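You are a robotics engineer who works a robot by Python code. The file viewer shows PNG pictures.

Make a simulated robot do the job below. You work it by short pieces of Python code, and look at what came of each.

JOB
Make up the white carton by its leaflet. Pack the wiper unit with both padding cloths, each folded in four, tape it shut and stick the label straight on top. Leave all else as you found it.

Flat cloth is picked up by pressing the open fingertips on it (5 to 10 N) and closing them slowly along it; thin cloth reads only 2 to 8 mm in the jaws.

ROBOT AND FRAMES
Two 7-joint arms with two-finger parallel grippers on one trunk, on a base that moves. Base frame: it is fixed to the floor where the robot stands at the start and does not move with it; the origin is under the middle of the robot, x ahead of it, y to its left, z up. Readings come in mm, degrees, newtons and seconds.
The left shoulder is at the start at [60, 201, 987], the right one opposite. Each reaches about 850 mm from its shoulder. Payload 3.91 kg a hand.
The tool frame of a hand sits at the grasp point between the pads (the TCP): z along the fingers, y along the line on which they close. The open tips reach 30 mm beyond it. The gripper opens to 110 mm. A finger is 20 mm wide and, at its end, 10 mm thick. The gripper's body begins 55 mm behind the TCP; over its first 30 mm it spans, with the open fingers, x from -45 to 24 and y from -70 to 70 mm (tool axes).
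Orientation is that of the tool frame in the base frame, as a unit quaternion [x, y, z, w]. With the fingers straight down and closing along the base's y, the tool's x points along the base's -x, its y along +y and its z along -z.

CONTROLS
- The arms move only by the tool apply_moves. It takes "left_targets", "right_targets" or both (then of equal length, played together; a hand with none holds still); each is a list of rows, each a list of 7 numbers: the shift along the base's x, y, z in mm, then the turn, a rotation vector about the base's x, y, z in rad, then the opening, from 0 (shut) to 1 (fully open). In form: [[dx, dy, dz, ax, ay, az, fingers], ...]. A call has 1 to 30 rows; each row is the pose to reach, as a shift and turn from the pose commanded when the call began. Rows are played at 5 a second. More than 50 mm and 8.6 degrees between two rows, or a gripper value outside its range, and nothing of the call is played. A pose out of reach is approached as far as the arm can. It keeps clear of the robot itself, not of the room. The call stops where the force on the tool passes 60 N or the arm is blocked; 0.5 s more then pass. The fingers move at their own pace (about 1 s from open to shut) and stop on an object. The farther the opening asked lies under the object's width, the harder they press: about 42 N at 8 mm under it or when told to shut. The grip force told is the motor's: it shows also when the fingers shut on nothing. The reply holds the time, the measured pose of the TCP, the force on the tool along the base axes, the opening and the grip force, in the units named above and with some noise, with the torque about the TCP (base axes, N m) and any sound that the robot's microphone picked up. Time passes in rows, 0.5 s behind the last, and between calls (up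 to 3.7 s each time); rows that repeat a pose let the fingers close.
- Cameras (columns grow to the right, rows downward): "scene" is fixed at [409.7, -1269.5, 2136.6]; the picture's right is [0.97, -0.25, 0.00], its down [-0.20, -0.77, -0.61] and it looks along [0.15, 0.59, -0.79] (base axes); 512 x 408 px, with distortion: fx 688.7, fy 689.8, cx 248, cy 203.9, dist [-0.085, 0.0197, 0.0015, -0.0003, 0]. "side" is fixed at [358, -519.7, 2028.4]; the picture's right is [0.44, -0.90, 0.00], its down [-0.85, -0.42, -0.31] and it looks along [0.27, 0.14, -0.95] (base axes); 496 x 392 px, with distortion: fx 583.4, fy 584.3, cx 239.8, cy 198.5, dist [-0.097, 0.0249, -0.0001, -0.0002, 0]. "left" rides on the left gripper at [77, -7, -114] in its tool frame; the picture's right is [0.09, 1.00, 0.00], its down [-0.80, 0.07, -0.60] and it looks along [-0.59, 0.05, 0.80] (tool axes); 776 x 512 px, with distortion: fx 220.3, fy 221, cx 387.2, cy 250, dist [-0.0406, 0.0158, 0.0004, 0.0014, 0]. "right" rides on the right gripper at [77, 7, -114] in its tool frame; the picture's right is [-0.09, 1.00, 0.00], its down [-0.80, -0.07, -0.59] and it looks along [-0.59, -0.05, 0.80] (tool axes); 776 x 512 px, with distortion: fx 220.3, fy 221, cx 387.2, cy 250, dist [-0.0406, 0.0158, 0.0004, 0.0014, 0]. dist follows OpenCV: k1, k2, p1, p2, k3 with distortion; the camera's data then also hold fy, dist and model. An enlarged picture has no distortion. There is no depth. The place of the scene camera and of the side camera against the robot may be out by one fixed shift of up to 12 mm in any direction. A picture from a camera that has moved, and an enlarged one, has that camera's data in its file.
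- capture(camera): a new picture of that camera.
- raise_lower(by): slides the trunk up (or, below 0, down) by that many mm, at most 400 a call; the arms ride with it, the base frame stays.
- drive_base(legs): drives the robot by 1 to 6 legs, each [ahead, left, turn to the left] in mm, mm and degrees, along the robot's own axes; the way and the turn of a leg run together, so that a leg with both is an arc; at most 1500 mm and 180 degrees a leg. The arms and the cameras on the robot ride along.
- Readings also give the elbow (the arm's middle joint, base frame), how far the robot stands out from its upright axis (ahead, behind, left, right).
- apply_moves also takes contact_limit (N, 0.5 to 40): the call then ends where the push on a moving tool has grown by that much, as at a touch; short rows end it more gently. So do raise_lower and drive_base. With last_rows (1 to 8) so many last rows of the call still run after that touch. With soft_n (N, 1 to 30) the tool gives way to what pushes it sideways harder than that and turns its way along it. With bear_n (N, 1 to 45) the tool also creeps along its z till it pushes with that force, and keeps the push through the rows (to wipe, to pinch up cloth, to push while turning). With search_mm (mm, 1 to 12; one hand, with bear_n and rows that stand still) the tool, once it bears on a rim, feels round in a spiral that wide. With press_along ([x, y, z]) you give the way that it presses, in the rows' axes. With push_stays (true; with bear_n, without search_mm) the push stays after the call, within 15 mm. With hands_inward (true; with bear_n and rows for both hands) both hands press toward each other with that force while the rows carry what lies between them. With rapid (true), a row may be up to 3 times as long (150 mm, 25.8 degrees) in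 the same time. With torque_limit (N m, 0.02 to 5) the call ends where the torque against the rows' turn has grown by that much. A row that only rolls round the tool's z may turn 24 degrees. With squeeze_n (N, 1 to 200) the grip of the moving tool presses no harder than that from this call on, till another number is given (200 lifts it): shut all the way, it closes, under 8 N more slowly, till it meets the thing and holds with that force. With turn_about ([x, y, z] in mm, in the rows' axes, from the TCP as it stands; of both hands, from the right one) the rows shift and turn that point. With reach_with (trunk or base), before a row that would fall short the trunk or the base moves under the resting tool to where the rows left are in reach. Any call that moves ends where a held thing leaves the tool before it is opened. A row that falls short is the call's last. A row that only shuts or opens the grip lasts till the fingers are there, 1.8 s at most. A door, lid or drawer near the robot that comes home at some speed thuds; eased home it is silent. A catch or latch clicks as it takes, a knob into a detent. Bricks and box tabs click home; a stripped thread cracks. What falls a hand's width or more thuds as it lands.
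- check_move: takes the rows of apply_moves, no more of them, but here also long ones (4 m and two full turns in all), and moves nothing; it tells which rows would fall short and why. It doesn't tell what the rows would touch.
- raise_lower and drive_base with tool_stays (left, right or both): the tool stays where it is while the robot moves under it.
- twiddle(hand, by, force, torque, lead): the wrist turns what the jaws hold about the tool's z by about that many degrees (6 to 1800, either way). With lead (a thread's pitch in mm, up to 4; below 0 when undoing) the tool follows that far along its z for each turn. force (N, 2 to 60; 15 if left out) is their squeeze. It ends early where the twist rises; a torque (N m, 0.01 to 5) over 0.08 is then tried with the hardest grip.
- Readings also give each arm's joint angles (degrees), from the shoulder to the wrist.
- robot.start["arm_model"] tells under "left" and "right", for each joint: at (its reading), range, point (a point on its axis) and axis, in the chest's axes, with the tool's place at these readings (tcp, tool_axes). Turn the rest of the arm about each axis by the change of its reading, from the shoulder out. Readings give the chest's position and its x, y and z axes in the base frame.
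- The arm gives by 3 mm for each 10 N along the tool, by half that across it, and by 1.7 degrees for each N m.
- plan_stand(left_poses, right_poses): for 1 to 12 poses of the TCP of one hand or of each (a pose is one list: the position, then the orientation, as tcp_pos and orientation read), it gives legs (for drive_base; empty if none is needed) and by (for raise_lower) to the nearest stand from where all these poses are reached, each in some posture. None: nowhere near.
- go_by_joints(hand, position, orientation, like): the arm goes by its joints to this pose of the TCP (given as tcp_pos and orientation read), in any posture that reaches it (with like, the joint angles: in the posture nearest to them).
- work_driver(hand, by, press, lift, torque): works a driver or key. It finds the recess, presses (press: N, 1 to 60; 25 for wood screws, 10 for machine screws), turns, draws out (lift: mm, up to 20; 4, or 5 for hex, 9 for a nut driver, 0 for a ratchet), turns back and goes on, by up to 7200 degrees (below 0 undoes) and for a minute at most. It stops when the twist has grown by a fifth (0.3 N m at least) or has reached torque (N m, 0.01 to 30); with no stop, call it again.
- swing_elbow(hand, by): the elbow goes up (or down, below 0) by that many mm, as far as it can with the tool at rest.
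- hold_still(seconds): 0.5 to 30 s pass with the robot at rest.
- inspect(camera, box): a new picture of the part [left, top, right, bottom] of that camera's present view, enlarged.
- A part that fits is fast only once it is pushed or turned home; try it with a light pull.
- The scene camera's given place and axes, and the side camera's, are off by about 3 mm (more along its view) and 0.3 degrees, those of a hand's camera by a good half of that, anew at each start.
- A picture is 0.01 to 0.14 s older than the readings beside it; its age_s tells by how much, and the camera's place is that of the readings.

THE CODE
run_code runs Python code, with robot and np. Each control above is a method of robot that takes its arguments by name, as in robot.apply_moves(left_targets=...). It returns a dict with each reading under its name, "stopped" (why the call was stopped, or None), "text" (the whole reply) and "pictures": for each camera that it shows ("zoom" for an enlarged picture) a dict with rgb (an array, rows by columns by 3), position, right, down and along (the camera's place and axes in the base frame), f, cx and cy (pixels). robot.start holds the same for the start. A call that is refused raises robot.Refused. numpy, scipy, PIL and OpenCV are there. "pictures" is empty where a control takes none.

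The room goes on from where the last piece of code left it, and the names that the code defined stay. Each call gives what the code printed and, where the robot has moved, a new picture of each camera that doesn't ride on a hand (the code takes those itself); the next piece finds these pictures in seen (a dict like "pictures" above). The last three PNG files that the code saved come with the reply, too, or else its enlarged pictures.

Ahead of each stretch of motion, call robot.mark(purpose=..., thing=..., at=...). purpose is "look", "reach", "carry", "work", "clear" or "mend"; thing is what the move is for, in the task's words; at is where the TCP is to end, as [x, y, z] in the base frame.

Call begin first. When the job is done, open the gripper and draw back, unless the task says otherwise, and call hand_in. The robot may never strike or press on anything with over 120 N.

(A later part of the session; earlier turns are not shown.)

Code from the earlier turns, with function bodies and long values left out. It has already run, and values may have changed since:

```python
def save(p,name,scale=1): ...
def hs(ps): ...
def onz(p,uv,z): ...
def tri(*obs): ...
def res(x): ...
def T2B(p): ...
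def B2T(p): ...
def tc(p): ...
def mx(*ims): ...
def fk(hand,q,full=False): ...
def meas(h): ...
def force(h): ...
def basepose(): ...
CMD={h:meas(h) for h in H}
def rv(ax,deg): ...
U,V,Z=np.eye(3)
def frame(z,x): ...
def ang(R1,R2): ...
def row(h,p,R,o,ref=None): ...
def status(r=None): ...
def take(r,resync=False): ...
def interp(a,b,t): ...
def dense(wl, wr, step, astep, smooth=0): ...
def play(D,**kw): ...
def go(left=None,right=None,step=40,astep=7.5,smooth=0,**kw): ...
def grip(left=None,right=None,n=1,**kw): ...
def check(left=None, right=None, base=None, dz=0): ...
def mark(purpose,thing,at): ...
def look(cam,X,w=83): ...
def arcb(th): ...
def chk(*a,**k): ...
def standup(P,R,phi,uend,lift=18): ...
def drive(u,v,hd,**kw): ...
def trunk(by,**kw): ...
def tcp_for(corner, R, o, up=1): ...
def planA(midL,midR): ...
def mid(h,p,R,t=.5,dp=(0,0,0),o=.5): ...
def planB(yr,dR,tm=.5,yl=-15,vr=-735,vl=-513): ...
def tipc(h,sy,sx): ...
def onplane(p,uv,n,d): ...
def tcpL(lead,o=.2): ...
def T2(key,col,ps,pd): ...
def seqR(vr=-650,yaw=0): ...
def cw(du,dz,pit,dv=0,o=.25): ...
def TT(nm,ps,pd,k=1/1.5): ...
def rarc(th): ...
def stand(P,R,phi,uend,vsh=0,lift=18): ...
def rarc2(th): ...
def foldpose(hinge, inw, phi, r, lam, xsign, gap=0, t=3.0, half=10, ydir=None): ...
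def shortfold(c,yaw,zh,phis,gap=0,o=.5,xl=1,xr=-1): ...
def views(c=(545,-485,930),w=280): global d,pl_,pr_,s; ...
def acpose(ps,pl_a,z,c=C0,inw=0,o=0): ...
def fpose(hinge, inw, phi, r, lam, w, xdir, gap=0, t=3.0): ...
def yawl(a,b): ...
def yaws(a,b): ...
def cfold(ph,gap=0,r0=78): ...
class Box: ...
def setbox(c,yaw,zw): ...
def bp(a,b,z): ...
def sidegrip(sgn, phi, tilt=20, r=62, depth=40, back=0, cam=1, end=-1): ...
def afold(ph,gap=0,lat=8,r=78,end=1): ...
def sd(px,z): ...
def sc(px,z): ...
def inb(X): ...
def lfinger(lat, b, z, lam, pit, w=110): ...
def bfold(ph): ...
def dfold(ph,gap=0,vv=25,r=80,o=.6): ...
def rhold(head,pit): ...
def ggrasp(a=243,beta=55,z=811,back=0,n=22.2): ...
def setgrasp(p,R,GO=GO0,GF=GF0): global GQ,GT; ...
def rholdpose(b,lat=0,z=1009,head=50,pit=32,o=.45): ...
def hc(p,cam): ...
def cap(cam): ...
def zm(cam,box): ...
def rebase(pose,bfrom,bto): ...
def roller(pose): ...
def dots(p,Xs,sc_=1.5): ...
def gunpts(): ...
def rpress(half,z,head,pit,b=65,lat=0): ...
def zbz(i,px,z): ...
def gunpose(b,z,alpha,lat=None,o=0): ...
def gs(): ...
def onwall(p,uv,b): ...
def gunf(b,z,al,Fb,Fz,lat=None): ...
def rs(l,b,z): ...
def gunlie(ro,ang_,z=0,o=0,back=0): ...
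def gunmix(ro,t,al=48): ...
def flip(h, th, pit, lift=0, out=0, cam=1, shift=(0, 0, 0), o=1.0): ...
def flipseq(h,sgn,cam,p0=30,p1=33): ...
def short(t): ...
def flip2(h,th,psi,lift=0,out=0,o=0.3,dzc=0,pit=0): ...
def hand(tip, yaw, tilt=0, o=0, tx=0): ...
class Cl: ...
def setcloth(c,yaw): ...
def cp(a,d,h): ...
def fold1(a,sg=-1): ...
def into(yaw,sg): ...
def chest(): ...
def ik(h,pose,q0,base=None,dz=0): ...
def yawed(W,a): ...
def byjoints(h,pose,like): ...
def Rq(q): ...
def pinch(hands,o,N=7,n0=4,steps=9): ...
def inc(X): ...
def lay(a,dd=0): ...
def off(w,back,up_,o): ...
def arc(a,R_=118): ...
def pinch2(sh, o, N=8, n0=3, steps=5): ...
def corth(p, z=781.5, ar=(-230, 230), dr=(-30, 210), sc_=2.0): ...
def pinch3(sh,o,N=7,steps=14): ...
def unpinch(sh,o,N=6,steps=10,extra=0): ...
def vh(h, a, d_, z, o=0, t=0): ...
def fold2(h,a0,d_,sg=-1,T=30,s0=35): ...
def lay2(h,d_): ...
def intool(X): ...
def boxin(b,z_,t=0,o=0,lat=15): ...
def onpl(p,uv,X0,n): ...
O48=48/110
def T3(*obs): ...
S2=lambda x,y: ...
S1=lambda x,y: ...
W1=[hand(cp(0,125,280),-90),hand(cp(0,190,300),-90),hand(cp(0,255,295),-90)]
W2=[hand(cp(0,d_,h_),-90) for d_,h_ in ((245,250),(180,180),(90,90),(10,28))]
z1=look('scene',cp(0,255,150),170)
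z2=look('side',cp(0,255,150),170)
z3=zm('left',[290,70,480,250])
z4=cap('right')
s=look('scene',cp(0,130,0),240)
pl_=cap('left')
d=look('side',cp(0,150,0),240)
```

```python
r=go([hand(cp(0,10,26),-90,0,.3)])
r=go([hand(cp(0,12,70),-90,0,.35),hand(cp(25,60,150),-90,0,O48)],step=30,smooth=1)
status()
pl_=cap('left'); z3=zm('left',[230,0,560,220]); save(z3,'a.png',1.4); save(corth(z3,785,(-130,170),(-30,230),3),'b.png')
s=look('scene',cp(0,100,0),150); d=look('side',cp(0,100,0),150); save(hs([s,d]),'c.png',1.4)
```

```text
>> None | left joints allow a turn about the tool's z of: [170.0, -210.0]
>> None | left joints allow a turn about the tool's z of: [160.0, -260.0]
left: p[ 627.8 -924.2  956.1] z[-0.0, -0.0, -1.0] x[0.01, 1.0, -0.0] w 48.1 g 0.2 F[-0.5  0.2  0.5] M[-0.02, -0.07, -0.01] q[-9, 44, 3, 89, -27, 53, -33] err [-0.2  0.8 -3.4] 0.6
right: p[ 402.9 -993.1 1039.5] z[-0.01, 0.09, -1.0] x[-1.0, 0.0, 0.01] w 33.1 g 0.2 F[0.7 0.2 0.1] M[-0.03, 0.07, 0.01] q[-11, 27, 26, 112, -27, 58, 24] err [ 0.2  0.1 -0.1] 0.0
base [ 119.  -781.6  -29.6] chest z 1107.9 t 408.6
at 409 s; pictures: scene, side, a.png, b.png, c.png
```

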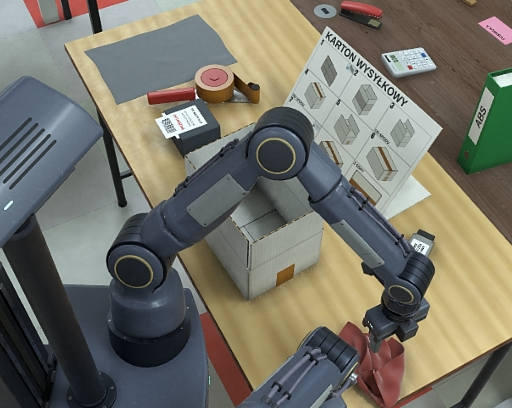

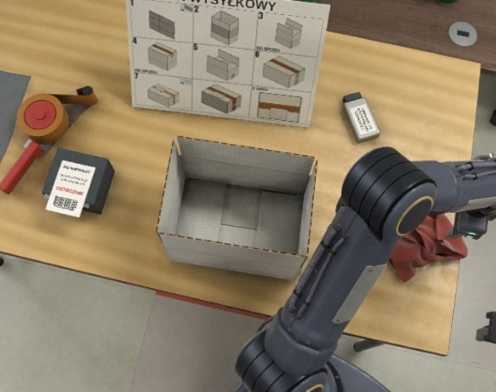

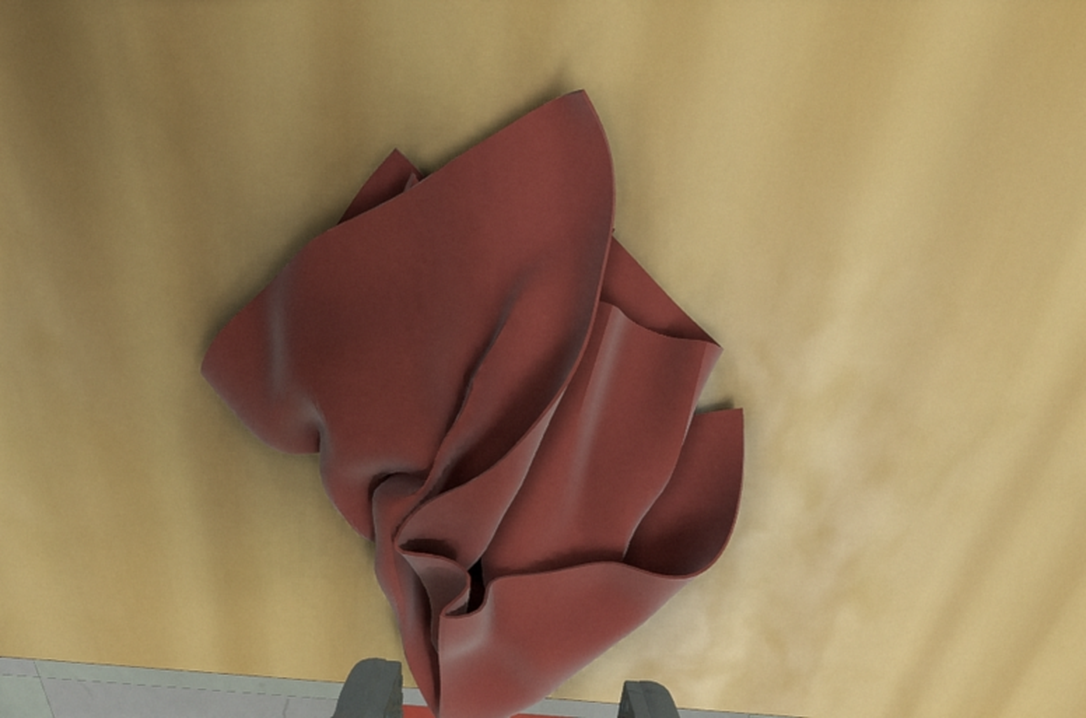

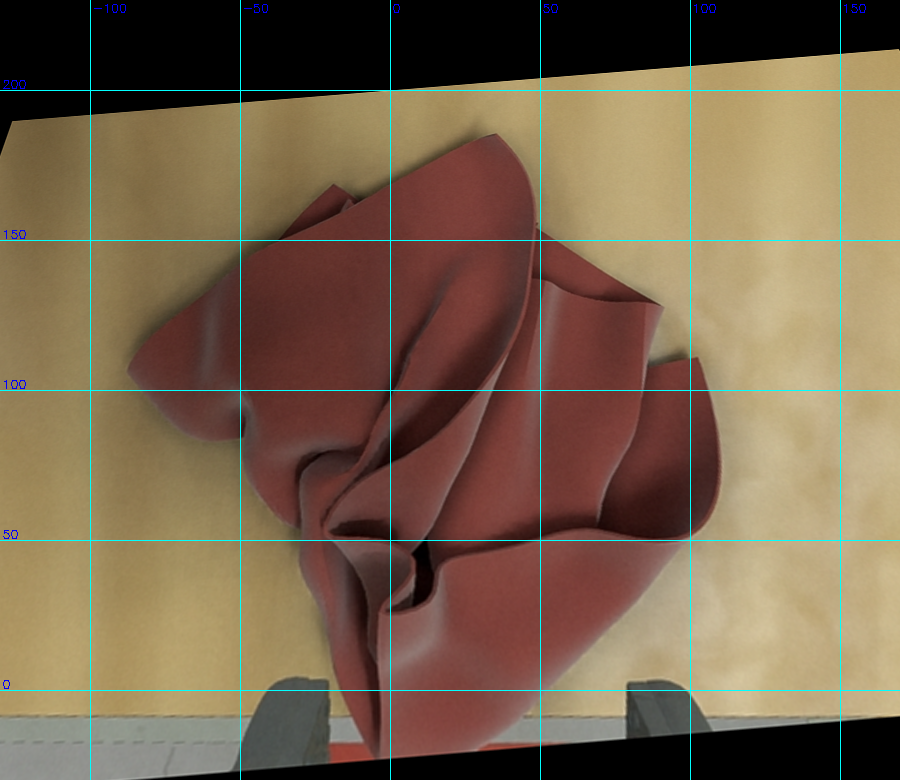

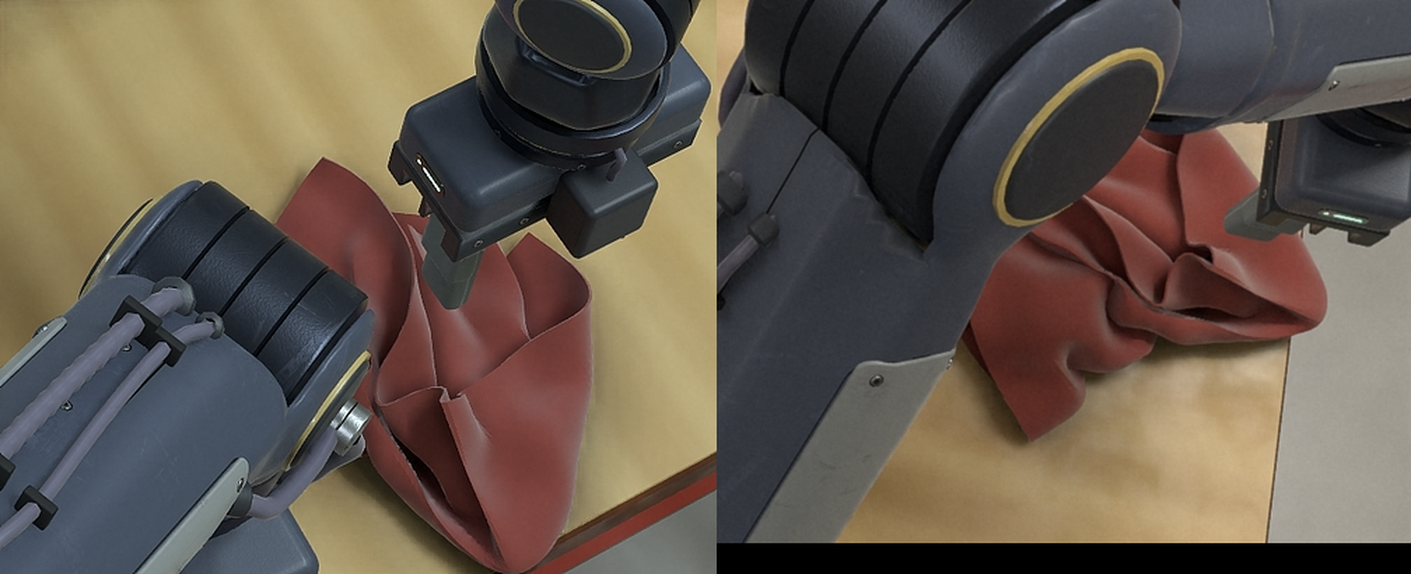

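```python
s=look('scene',cp(55,110,10),90); save(s,'a.png',2)
z4=cap('right'); 
save(z4,'b.png')
Z3=lambda x,y:(x/1.4,y/1.4)
print(z3['rgb'].shape, s['rgb'].shape)
```

```text
(513, 776, 3) (410, 512, 3)
at 409 s; pictures: a.png, b.png
```

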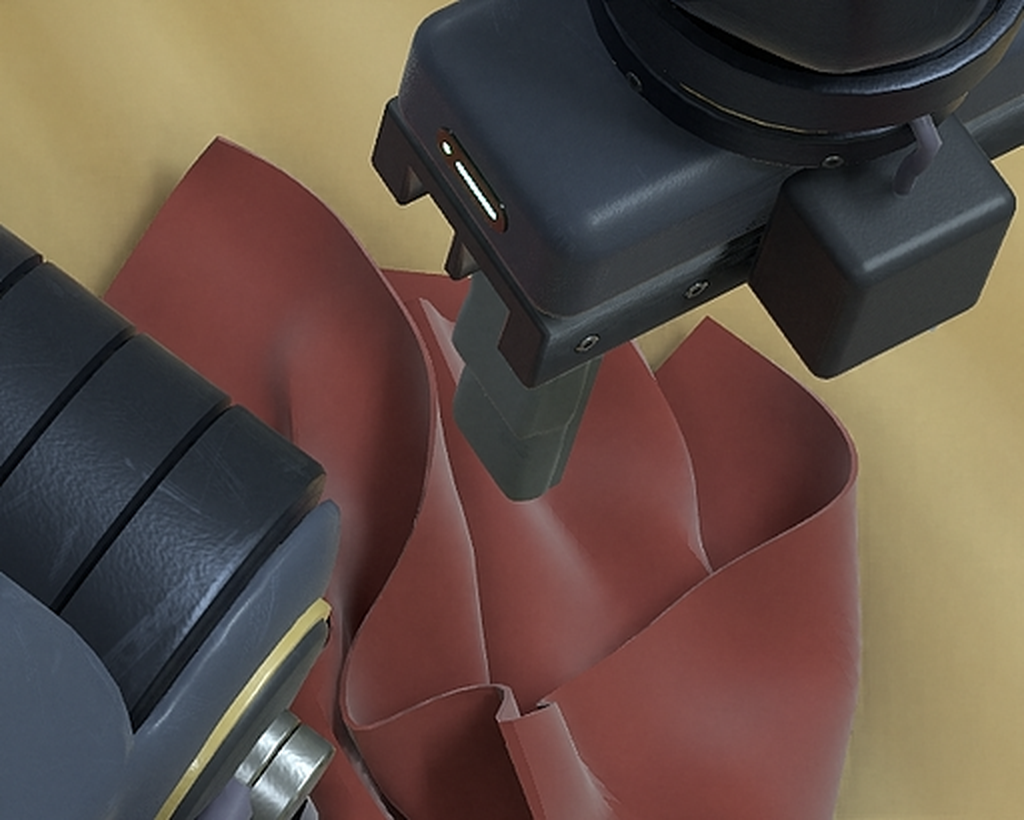

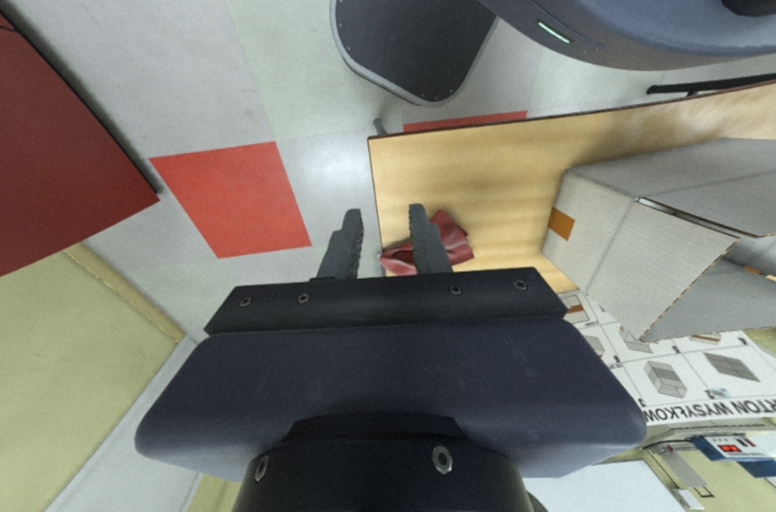

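```python
def curve3(pa,ptsa,pb,ptsb):
    # for each point in picture a, the best match along polyline in b
    P=np.array(ptsb,float); dense_=np.concatenate([np.linspace(P[i],P[i+1],20,endpoint=False) for i in range(len(P)-1)]+[P[-1:]])
    out=[]
    for q in ptsa:
        best=min((tri((pa,q),(pb,tuple(x))) for x in dense_),key=lambda t:t[1][0])
        out.append((inc(best[0]).tolist(),best[1][0]))
    return out
S=lambda L:[(x/2,y/2) for x,y in L]; Lz=lambda L:[(x/1.4,y/1.4) for x,y in L]
print('A',T3((s,(110,68.5)),(z3,Z3(582,90)))); print('B',T3((s,(353.5,158.5)),(z3,Z3(742,408))))
print('curl',T3((s,(250,360)),(z3,Z3(441,613))))
eA=[(220,137),(280,170),(335,215),(380,270),(415,330),(435,400),(425,490)]
eAl=[(582,90),(603,130),(614,190),(609,250),(593,320),(565,390),(530,435),(490,467)]
for x in curve3(s,S(eA),z3,Lz(eAl)): print(x)
eB=[(707,317),(770,365),(830,412),(855,455),(835,500),(770,540),(710,573),(630,640)]
eBl=[(742,408),(743,450),(738,510),(722,555),(690,577),(650,573),(620,562),(550,571),(492,578)]
for x in curve3(s,S(eB),z3,Lz(eBl)): print(x)
```

```text
A ([35.1, 183.6, 12.3], [0.8, 0.8])
B ([102.8, 110.9, 1.3], [0.9, 0.9])
curl ([0.8, 45.5, 53.1], [0.1, 0.1])
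([35.8, 183.2, 11.5], 0.1)
([43.8, 173.6, 7.2], 0.2)
([47.5, 159.7, 8.6], 0.1)
([46.7, 144.1, 13.6], 0.1)
([44.1, 129.3, 17.2], 0.1)
([22.3, 100.5, 60.5], 0.0)
([42.2, 113.5, -20.9], 0.0)
([60.2, 79.0, 96.9], 0.1)
([108.2, 98.1, -2.0], 0.0)
([109.4, 82.5, 5.2], 0.1)
([113.8, 76.8, -7.1], 0.1)
([124.1, 84.0, -50.5], 0.1)
([73.6, 58.7, 29.8], 0.0)
([61.0, 59.4, 26.8], 0.1)
([40.4, 55.2, 27.1], 0.0)
at 409 s; pictures: none, as the robot has not moved
```

```python
oB=34/110
mark('mend','red padding cloth (far corner)',hand(cp(111,72,0),-90)[0])
r=go([hand(cp(100,70,80),-90,0,oB),hand(cp(111,72,42),-90,0,oB)],step=30,smooth=1)
status()
z5=zm('left',[280,90,500,260]); save(z5,'a.png',1.3); save(corth(z5,783,(40,170),(20,140),6),'b.png')
s=look('scene',cp(100,80,10),85); save(s,'c.png',1.6)
```

```text
>> None | left joints allow a turn about the tool's z of: [140.0, -260.0]
left: p[ 714.  -911.8  847.9] z[0.0, -0.01, -1.0] x[0.01, 1.0, -0.01] w 33.1 g 0.1 F[-0.3  0.3  0.3] M[-0.02, -0.05, -0.01] q[1, 62, 1, 72, -28, 49, -42] err [-0.   1.2 -3.6] 0.8
right: p[ 402.9 -993.  1039.6] z[-0.01, 0.09, -1.0] x[-1.0, 0.0, 0.01] w 33.1 g 0.0 F[ 0.6  0.6 -0.1] M[-0.08, 0.07, 0.01] q[-11, 27, 26, 112, -27, 58, 24] err [0.1 0.2 0. ] 0.0
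base [ 119.  -781.6  -29.6] chest z 1107.9 t 410.2
at 410 s; pictures: scene, side, a.png, b.png, c.png
```

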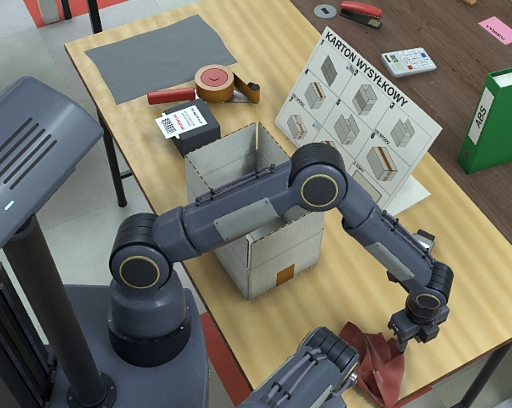

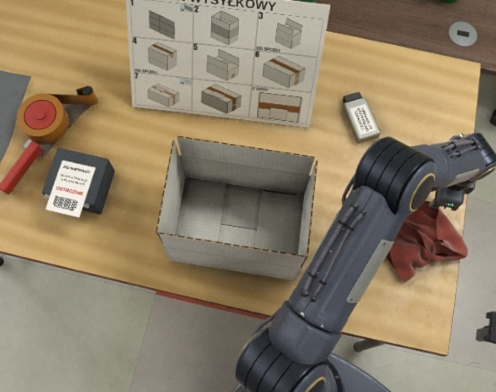

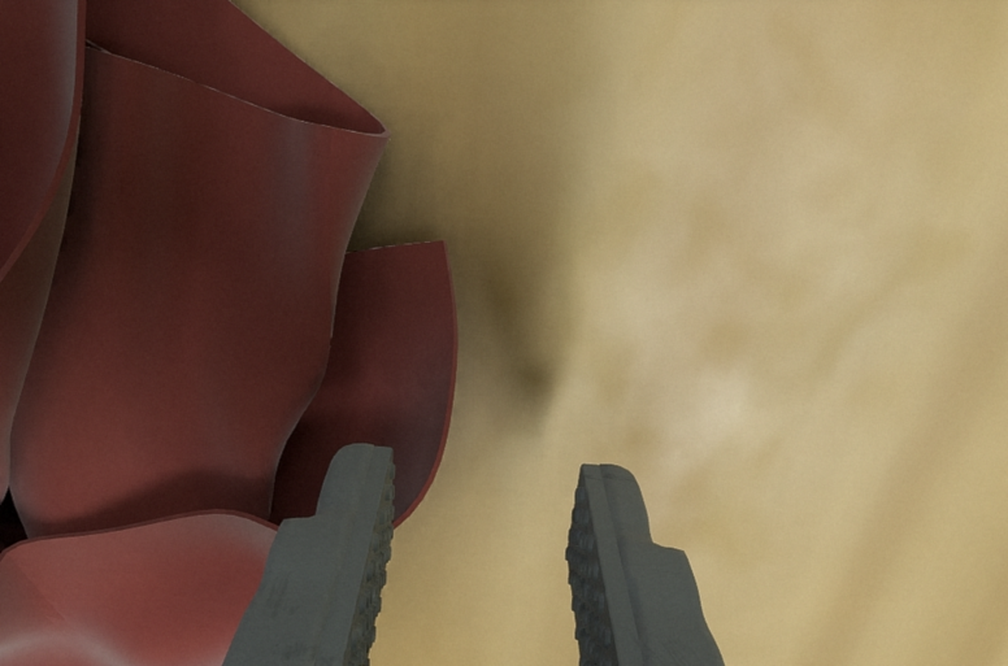

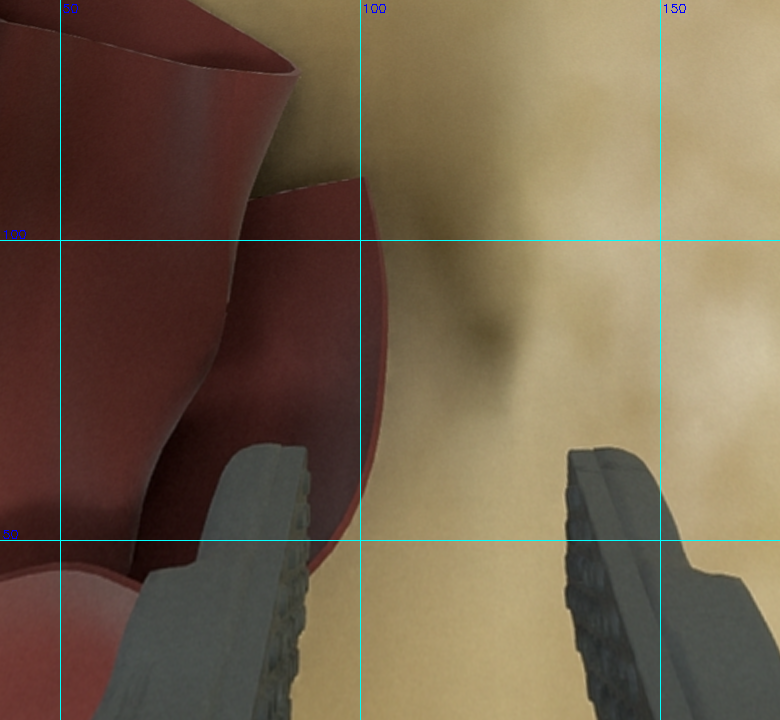

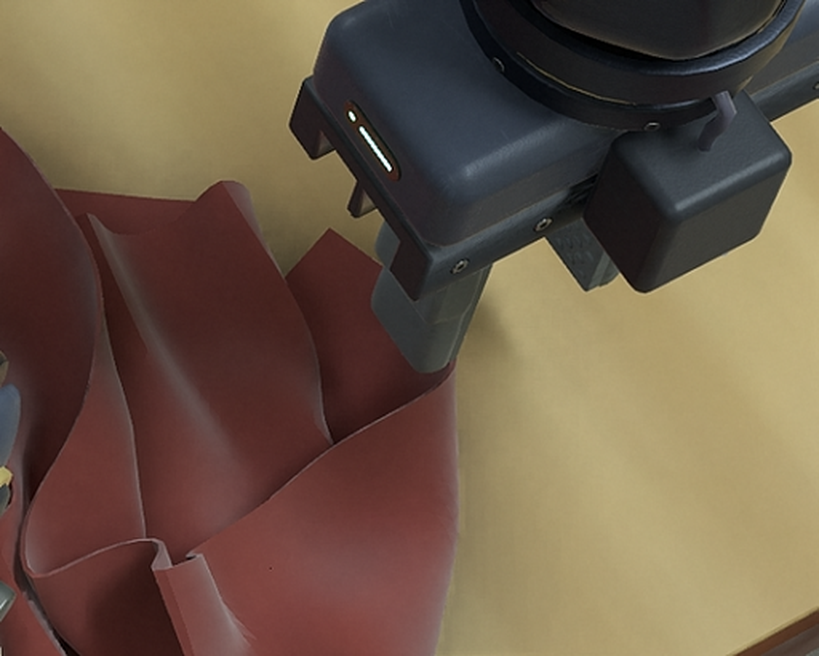

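```python
e5=[(443,241),(455,300),(456,360),(447,440),(428,490),(397,525)]
for x in curve3(z5,[(x/1.3,y/1.3) for x,y in e5],z3,Lz(eBl)): print(x)
print('fold tip',T3((z5,(387/1.3,134/1.3)),(z3,Z3(721,348))))
print('cross',T3((z5,(270/1.3,520/1.3)),(z3,Z3(625,560))))
```

```text
([100.9, 111.7, 10.3], 0.3)
([103.6, 101.9, 11.8], 0.1)
([104.6, 91.6, 16.5], 0.0)
([103.8, 78.3, 24.9], 0.0)
([100.7, 70.4, 31.8], 0.0)
([94.7, 62.8, 33.0], 0.0)
fold tip ([89.9, 128.2, 7.5], [0.3, 0.3])
cross ([67.2, 60.1, 27.8], [1.5, 1.5])
at 410 s; pictures: none, as the robot has not moved
```

```python
CMD['left']=(meas('left')[0]-np.array([0,0.8,0.5]),CMD['left'][1])
r=go([hand(cp(108.5,81,34),-90,0,oB),hand(cp(108.5,81,2.5),-90,0,oB)],step=12)
status()
r=play({'left':[hand(cp(108.5,81,2.5),-90,0,x/110) for x in (26,18,10,0,0)]})
status()
z5=zm('left',[280,90,500,260]); save(z5,'a.png',1.3)
s=look('scene',cp(100,80,10),85); save(s,'c.png',1.6)
```

```text
>> None | left joints allow a turn about the tool's z of: [150.0, -260.0]
left: p[ 710.9 -902.9  812.1] z[0.0, -0.01, -1.0] x[0.01, 1.0, -0.01] w 33.1 g 0.1 F[-0.  -0.1  1.2] M[0.01, -0.02, 0.01] q[2, 65, 0, 73, -29, 45, -42] err [-0.6  1.1  0.1] 0.6
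right: p[ 403.1 -993.  1039.6] z[-0.01, 0.09, -1.0] x[-1.0, 0.0, 0.01] w 33.1 g 0.1 F[ 0.7  0.4 -0.3] M[-0.03, 0.08, 0.02] q[-11, 27, 26, 112, -27, 58, 24] err [0.3 0.1 0. ] 0.0
base [ 119.  -781.7  -29.6] chest z 1107.9 t 411.4
>> None | left joints allow a turn about the tool's z of: [150.0, -260.0]
left: p[ 710.9 -903.5  813.4] z[-0.0, -0.01, -1.0] x[0.01, 1.0, -0.01] w 1.8 g 42.1 F[-0.9  0.1  3. ] M[-0.0, -0.06, -0.01] q[2, 65, 1, 72, -29, 45, -42] err [-0.6  0.5  1.4] 0.6
right: p[ 402.8 -993.1 1039.5] z[-0.01, 0.09, -1.0] x[-1.0, 0.0, 0.01] w 33.1 g 0.1 F[0.7 0.7 0. ] M[-0.09, 0.07, 0.01] q[-11, 27, 26, 112, -27, 58, 24] err [ 0.1  0.1 -0.1] 0.0
base [ 119.  -781.7  -29.6] chest z 1107.9 t 414.1
at 414 s; pictures: scene, side, a.png, c.png
```

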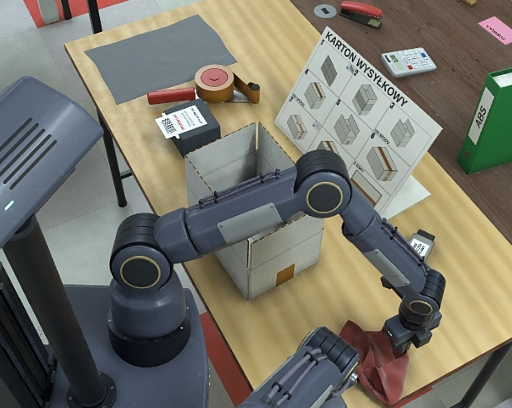

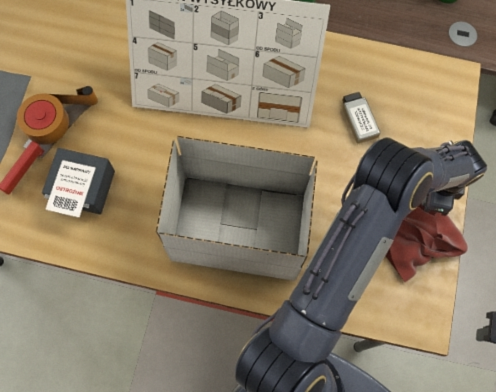

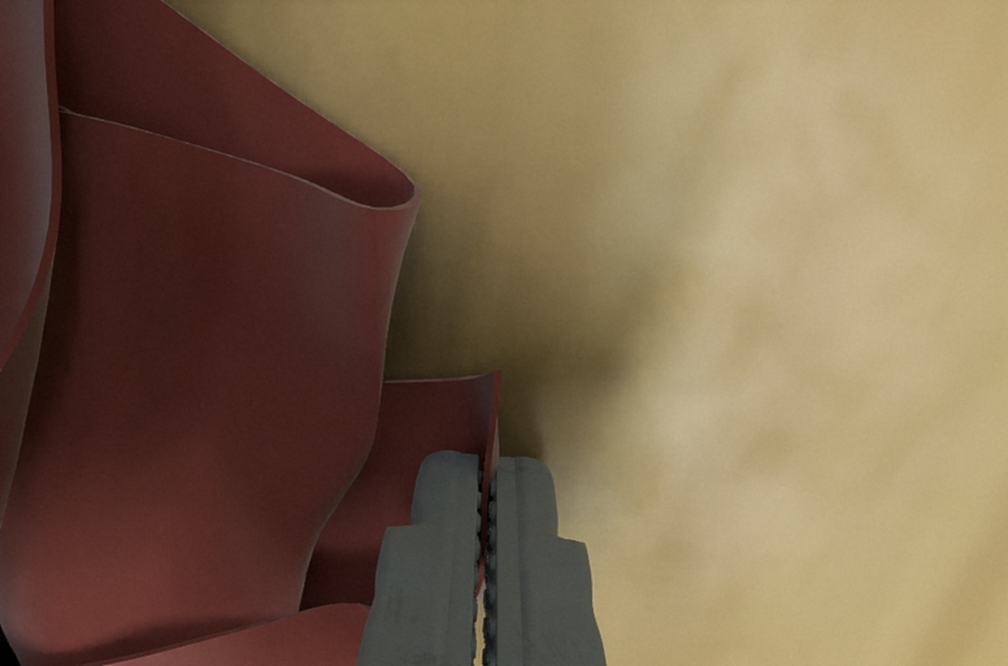

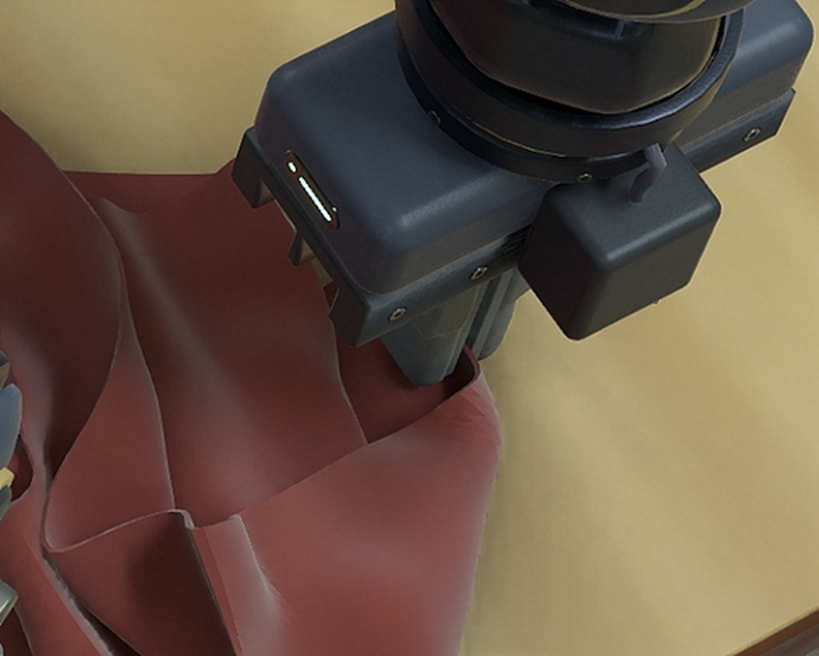

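```python
oA=40/110
for La,Ld,Lh,Ly,tx in ((175,95,30,-150,0),(175,95,30,-150,-20),(190,130,30,-170,-20),(200,150,30,-180,-25),(200,150,30,-180,0)):
    wl=[hand(cp(125,85,20),-100),hand(cp(La,Ld,Lh),Ly),hand(cp(La,Ld,Lh),Ly),hand(cp(La,Ld,Lh),Ly)]
    wr=[hand(cp(-180,10,220),-10,5,oA),hand(cp(-80,90,150),-55,0,oA,tx/2),hand(cp(36,168,50),-90,0,oA,tx),hand(cp(36,168,2),-90,0,oA,tx)]
    print(La,Ld,Ly,tx,chk(wl,wr)[:330])
```

```text
175 95 -150 0 right hand would fall short: row 3 (row 3: the arm would meet the other arm; short by 16.0 mm and 3.0 degrees; another posture of the arm reaches the last pose; with reach_with the robot looks for a place from which the rows are in reach)
175 95 -150 -20 every row is in reach
190 130 -170 -20 every row is in reach
200 150 -180 -25 every row is in reach
200 150 -180 0 every row is in reach
at 414 s; pictures: scene, side
```

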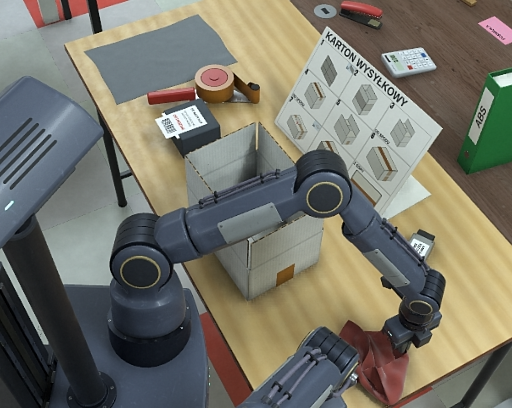

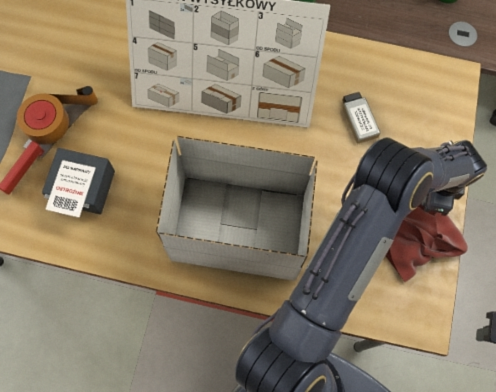

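```python
wl=[hand(cp(125,85,20),-100),hand(cp(160,105,32),-135),hand(cp(195,130,32),-172)]
wr=[hand(cp(-190,5,225),-8,4,oA),hand(cp(-130,55,180),-40,2,oA,-6),hand(cp(-25,135,95),-88,0,oA,-14)]
print(chk(wl,wr))
mark('mend','red padding cloth (near corner)',hand(cp(36,168,0),-90)[0])
r=go(wl,wr,step=30,smooth=1)
status()
z6=zm('right',[250,30,620,275]); save(z6,'a.png',1.3); save(corth(z6,785,(-100,200),(0,250),3),'b.png')
s=look('scene',cp(60,120,10),130); d=look('side',cp(60,120,10),130); save(hs([s,d]),'c.png',1.4)
```

```text
every row is in reach
>> None | left joints allow a turn about the tool's z of: [40.0, -340.0] / right joints allow a turn about the tool's z of: [110.0, -300.0]
left: p[ 797.3 -853.8  842.6] z[-0.01, -0.0, -1.0] x[0.99, 0.13, -0.01] w 1.8 g 42.0 F[-0.5  0.   0.4] M[0.01, -0.06, 0.04] q[17, 68, 18, 55, -42, 62, -131] err [-0.7  1.2  1.1] 0.6
right: p[ 578.4 -857.7  903.8] z[-0.02, 0.24, -0.97] x[-0.04, 0.97, 0.24] w 40.0 g 0.0 F[0.6 0.3 0.1] M[-0.04, 0.05, 0.03] q[-32, 68, 7, 74, -12, 50, 104] err [ 0.2 -0.4  0.2] 0.6
base [ 119.  -781.6  -29.6] chest z 1107.7 t 417.8
at 418 s; pictures: scene, side, a.png, b.png, c.png
```

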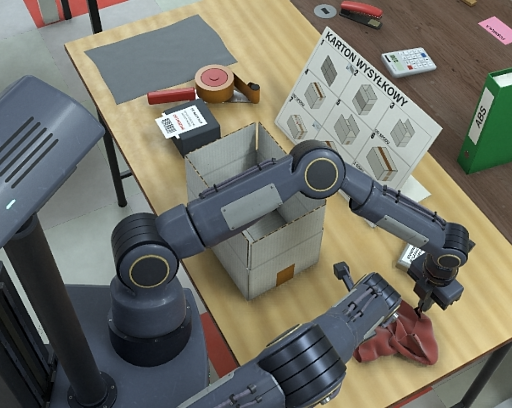

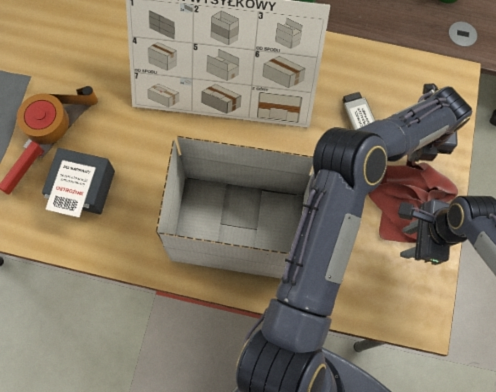

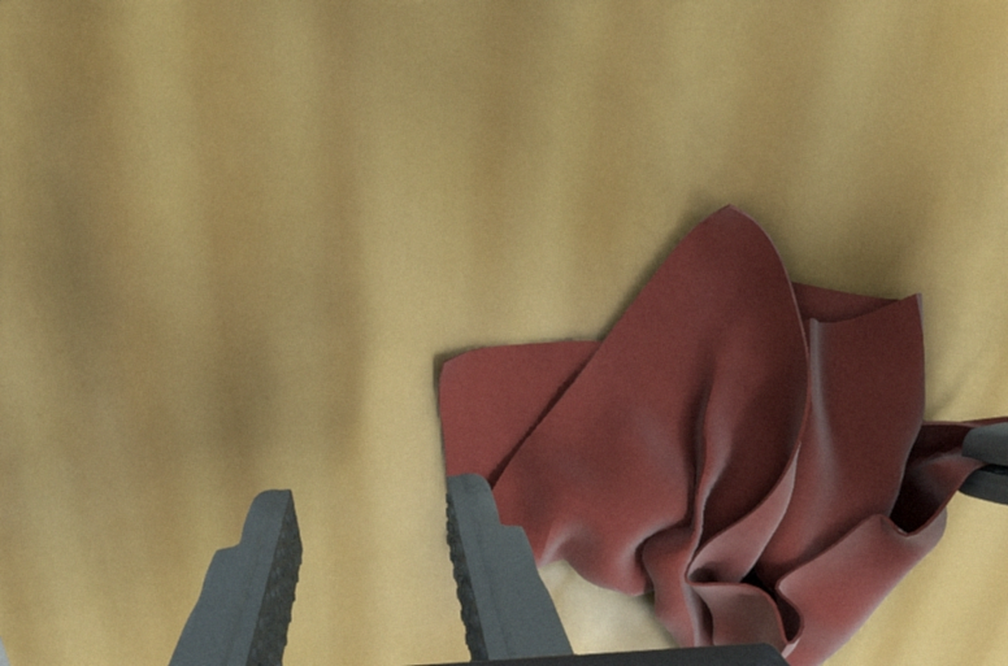

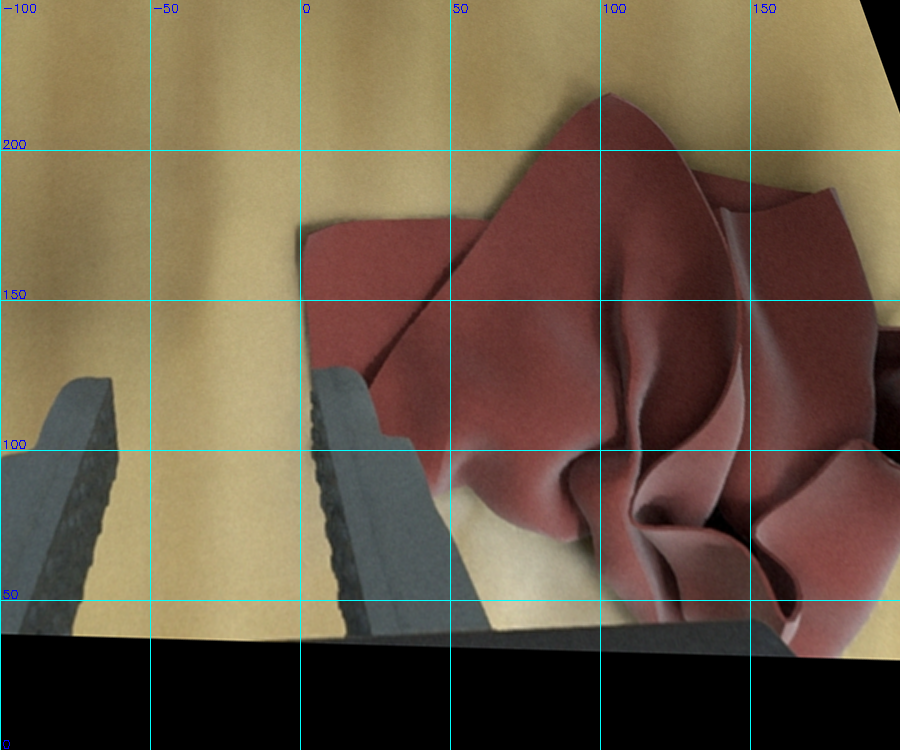

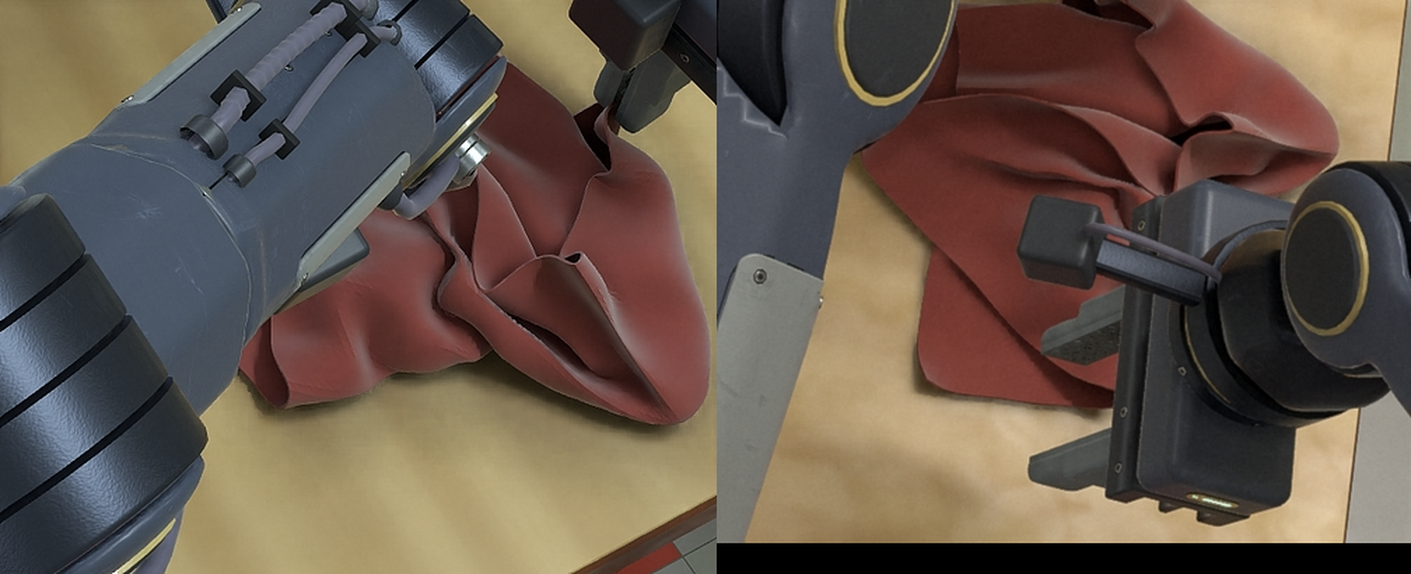

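```python
o2=20/110
for tx in (-14,-22,-30):
    wr=[hand(cp(45,148,45),-90,0,o2,tx),hand(cp(72,152,20),-90,0,o2,tx),hand(cp(72,152,3),-90,0,o2,tx),hand(cp(-60,135,3),-90,0,o2,tx)]
    print(tx,chk(None,wr)[:300])
```

```text
-14 every row is in reach
-22 every row is in reach
-30 every row is in reach
at 418 s; pictures: scene, side
```

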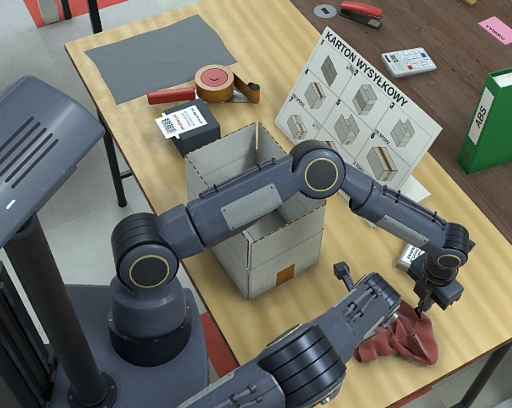

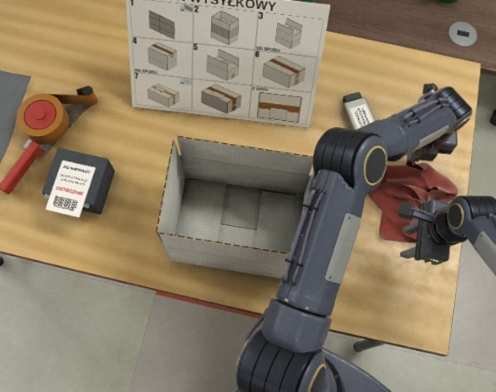

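```python
tx=-22
r=go(None,[hand(cp(40,147,48),-90,0,o2,tx),hand(cp(70,152,18),-90,0,o2,tx)],step=30,smooth=1)
r=go(None,[hand(cp(70,152,1),-90,0,o2,tx)],step=4,contact_limit=2.5)
status()
hh=inc(meas('right')[0]+30*meas('right')[1][:,2])[2]; print(hh)
r=go(None,[hand(cp(-60,137,hh-0.5),-90,0,o2,tx)],step=15,bear_n=3.5)
CMD['right']=(meas('right')[0]-0.42*force('right')[2]*Z,hand((0,0,0),-90,0,0,tx)[1])
status()
z6=zm('right',[200,30,640,320]); save(z6,'a.png',1.3); save(corth(z6,785,(-150,200),(0,280),3),'b.png')
s=look('scene',cp(40,120,10),170); d=look('side',cp(40,120,10),170); save(hs([s,d]),'c.png',1.4)
```

```text
>> None | right joints allow a turn about the tool's z of: [80.0, -280.0]
>> stopped in row 5 (right hand): the force on the tool changed by as much as was asked; the commanded pose now lies on the row's line, as far along as the tool got | right joints allow a turn about the tool's z of: [80.0, -280.0] / stopped in row 5 (right hand): the force on the tool changed by as much as was asked; the commanded pose now lies on the row's line, as far along as the tool got
left: p[ 797.5 -854.   842. ] z[-0.01, -0.0, -1.0] x[0.99, 0.13, -0.01] w 1.8 g 41.7 F[-0.3  0.1  0.2] M[0.01, -0.02, 0.04] q[17, 68, 18, 55, -42, 62, -131] err [-0.5  1.   0.5] 0.6
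right: p[ 673.3 -844.4  815.5] z[-0.01, 0.37, -0.93] x[-0.0, 0.93, 0.37] w 19.6 g 0.5 F[0.6 0.8 0.8] M[-0.09, -0.01, 0.03] q[-28, 93, 11, 37, -8, 60, 95] err [0. 0. 0.] 0.0
base [ 119.  -781.6  -29.6] chest z 1107.6 t 420.8
8.2
>> None | right joints allow a turn about the tool's z of: [120.0, -300.0]
left: p[ 797.4 -854.   842.2] z[-0.01, -0.0, -1.0] x[0.99, 0.13, -0.01] w 1.8 g 42.1 F[-0.3  0.1  0.3] M[-0.01, -0.03, 0.04] q[17, 68, 18, 55, -42, 62, -131] err [-0.6  1.   0.7] 0.6
right: p[ 543.1 -858.5  814.2] z[0.01, 0.38, -0.93] x[-0.0, 0.93, 0.38] w 19.3 g 0.0 F[2.4 1.3 6.3] M[-0.06, 0.02, 0.03] q[-24, 74, 9, 83, -8, 32, 97] err [0.  0.  2.6] 0.4
base [ 119.  -781.7  -29.6] chest z 1107.7 t 423.0
at 423 s; pictures: scene, side, a.png, b.png, c.png
```

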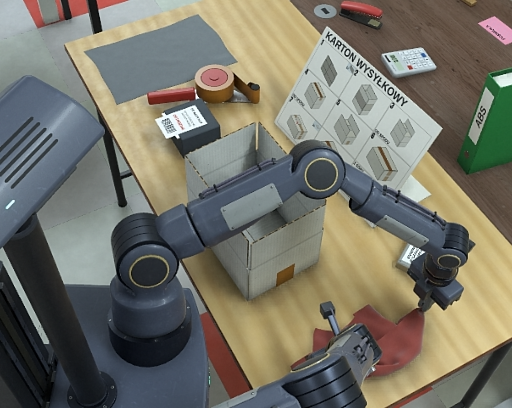

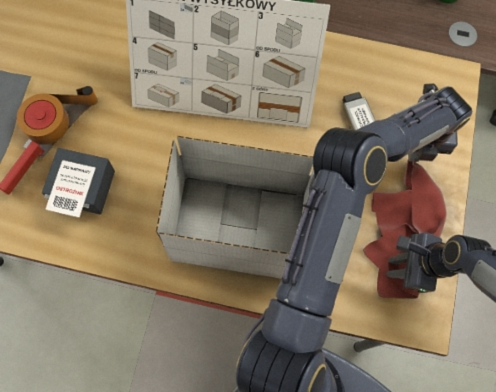

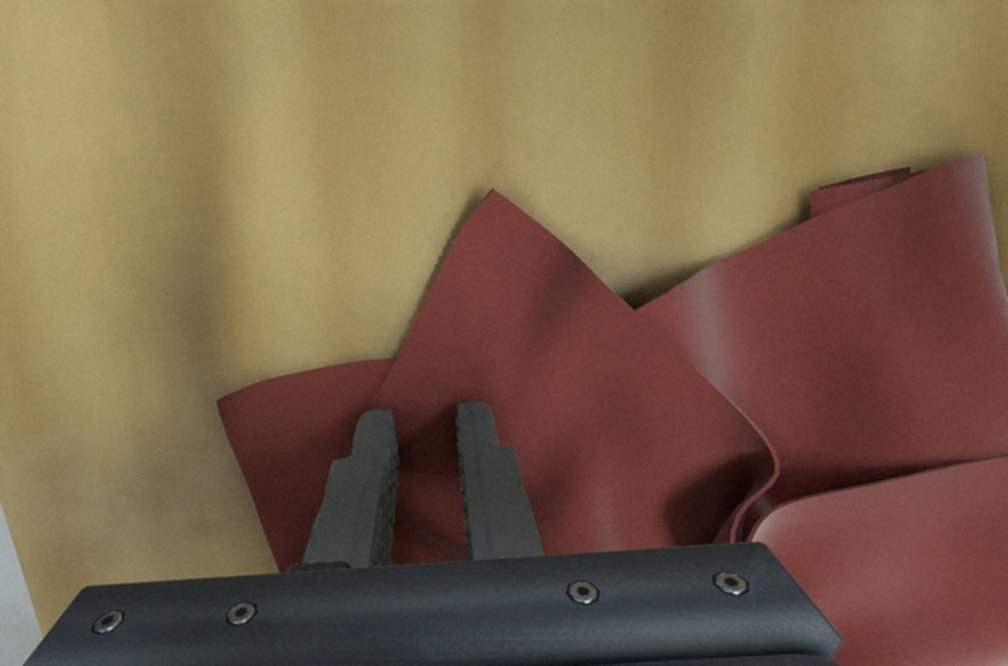

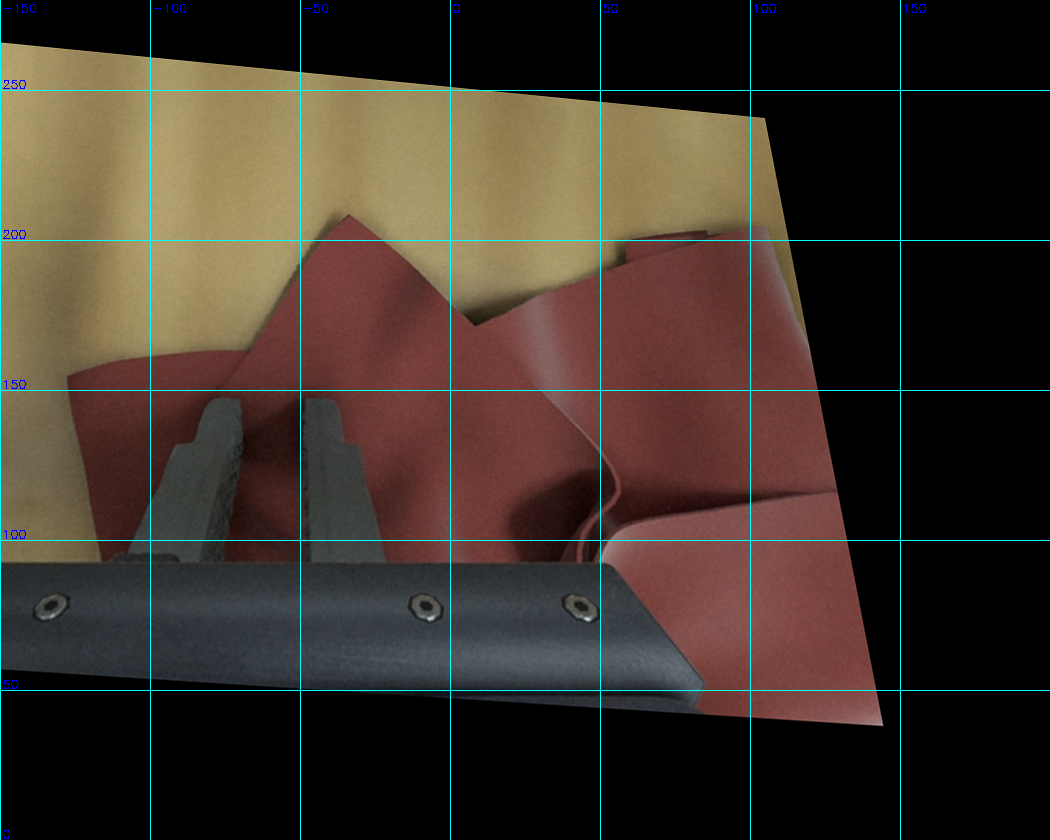

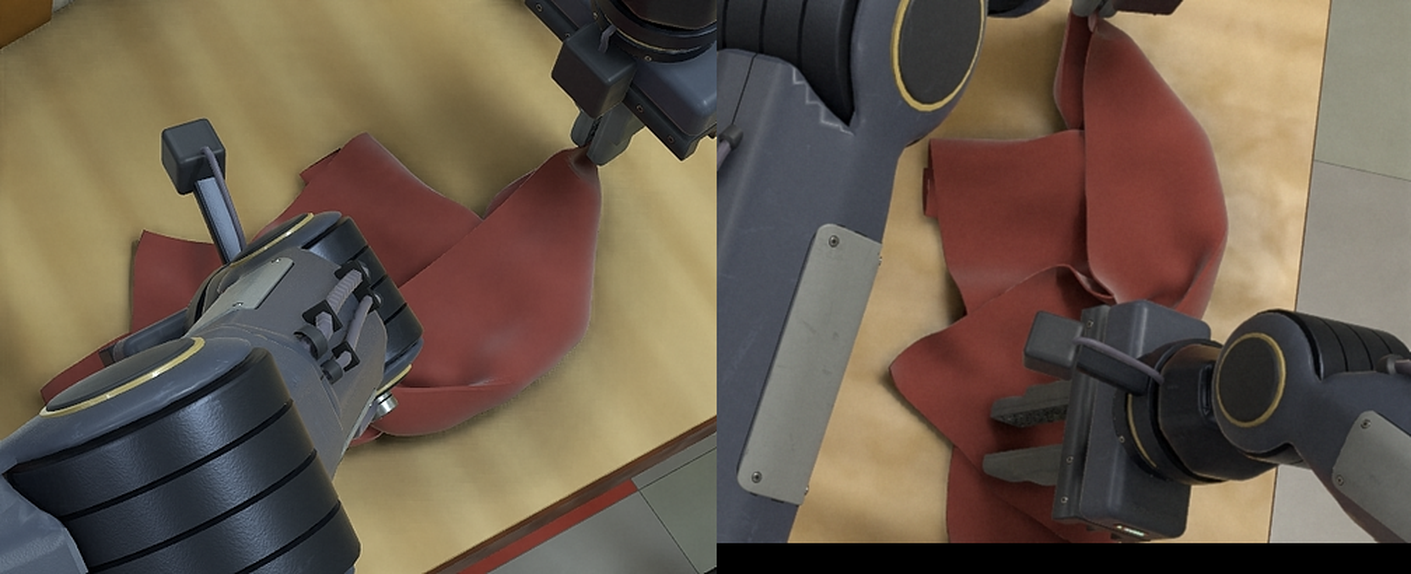

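```python
e_=np.array([.76,-.65]); n_=np.array([-.65,-.76]); A_=np.array([-34,208.]); P_=A_+12*e_+27.5*n_; print(P_)
wr=[hand(cp(-59,140,22),-88,0,o2,-19),hand(cp(-50,162,30),-62,0,.33,-8),hand(cp(*P_,16),-40.5,-1.2,O48),hand(cp(*P_,1.0),-40.5,-1.2,O48)]
print(chk(None,wr))
r=go(None,wr[:3],step=25,smooth=1)
z6=zm('right',[260,60,520,260]); save(corth(z6,782,(-120,40),(120,260),5),'b.png'); save(z6,'a.png')
status()
```

```text
[-42.8 179.3]
every row is in reach
>> None | right joints allow a turn about the tool's z of: [140.0, -270.0]
left: p[ 797.5 -853.9  842.2] z[-0.01, -0.0, -1.0] x[0.99, 0.13, -0.01] w 1.8 g 41.5 F[-0.5  0.2  0. ] M[-0.02, -0.06, 0.04] q[17, 68, 18, 55, -42, 62, -131] err [-0.5  1.1  0.7] 0.6
right: p[ 560.1 -804.8  826. ] z[-0.02, -0.02, -1.0] x[-0.76, 0.65, 0.0] w 47.6 g 0.0 F[ 0.3  0.5 -0.2] M[-0.06, 0.04, 0.0] q[-43, 80, 5, 70, -26, 49, 77] err [-0.6  0.4  0.5] 0.3
base [ 119.  -781.6  -29.6] chest z 1107.6 t 425.2
at 425 s; pictures: scene, side, b.png, a.png
```

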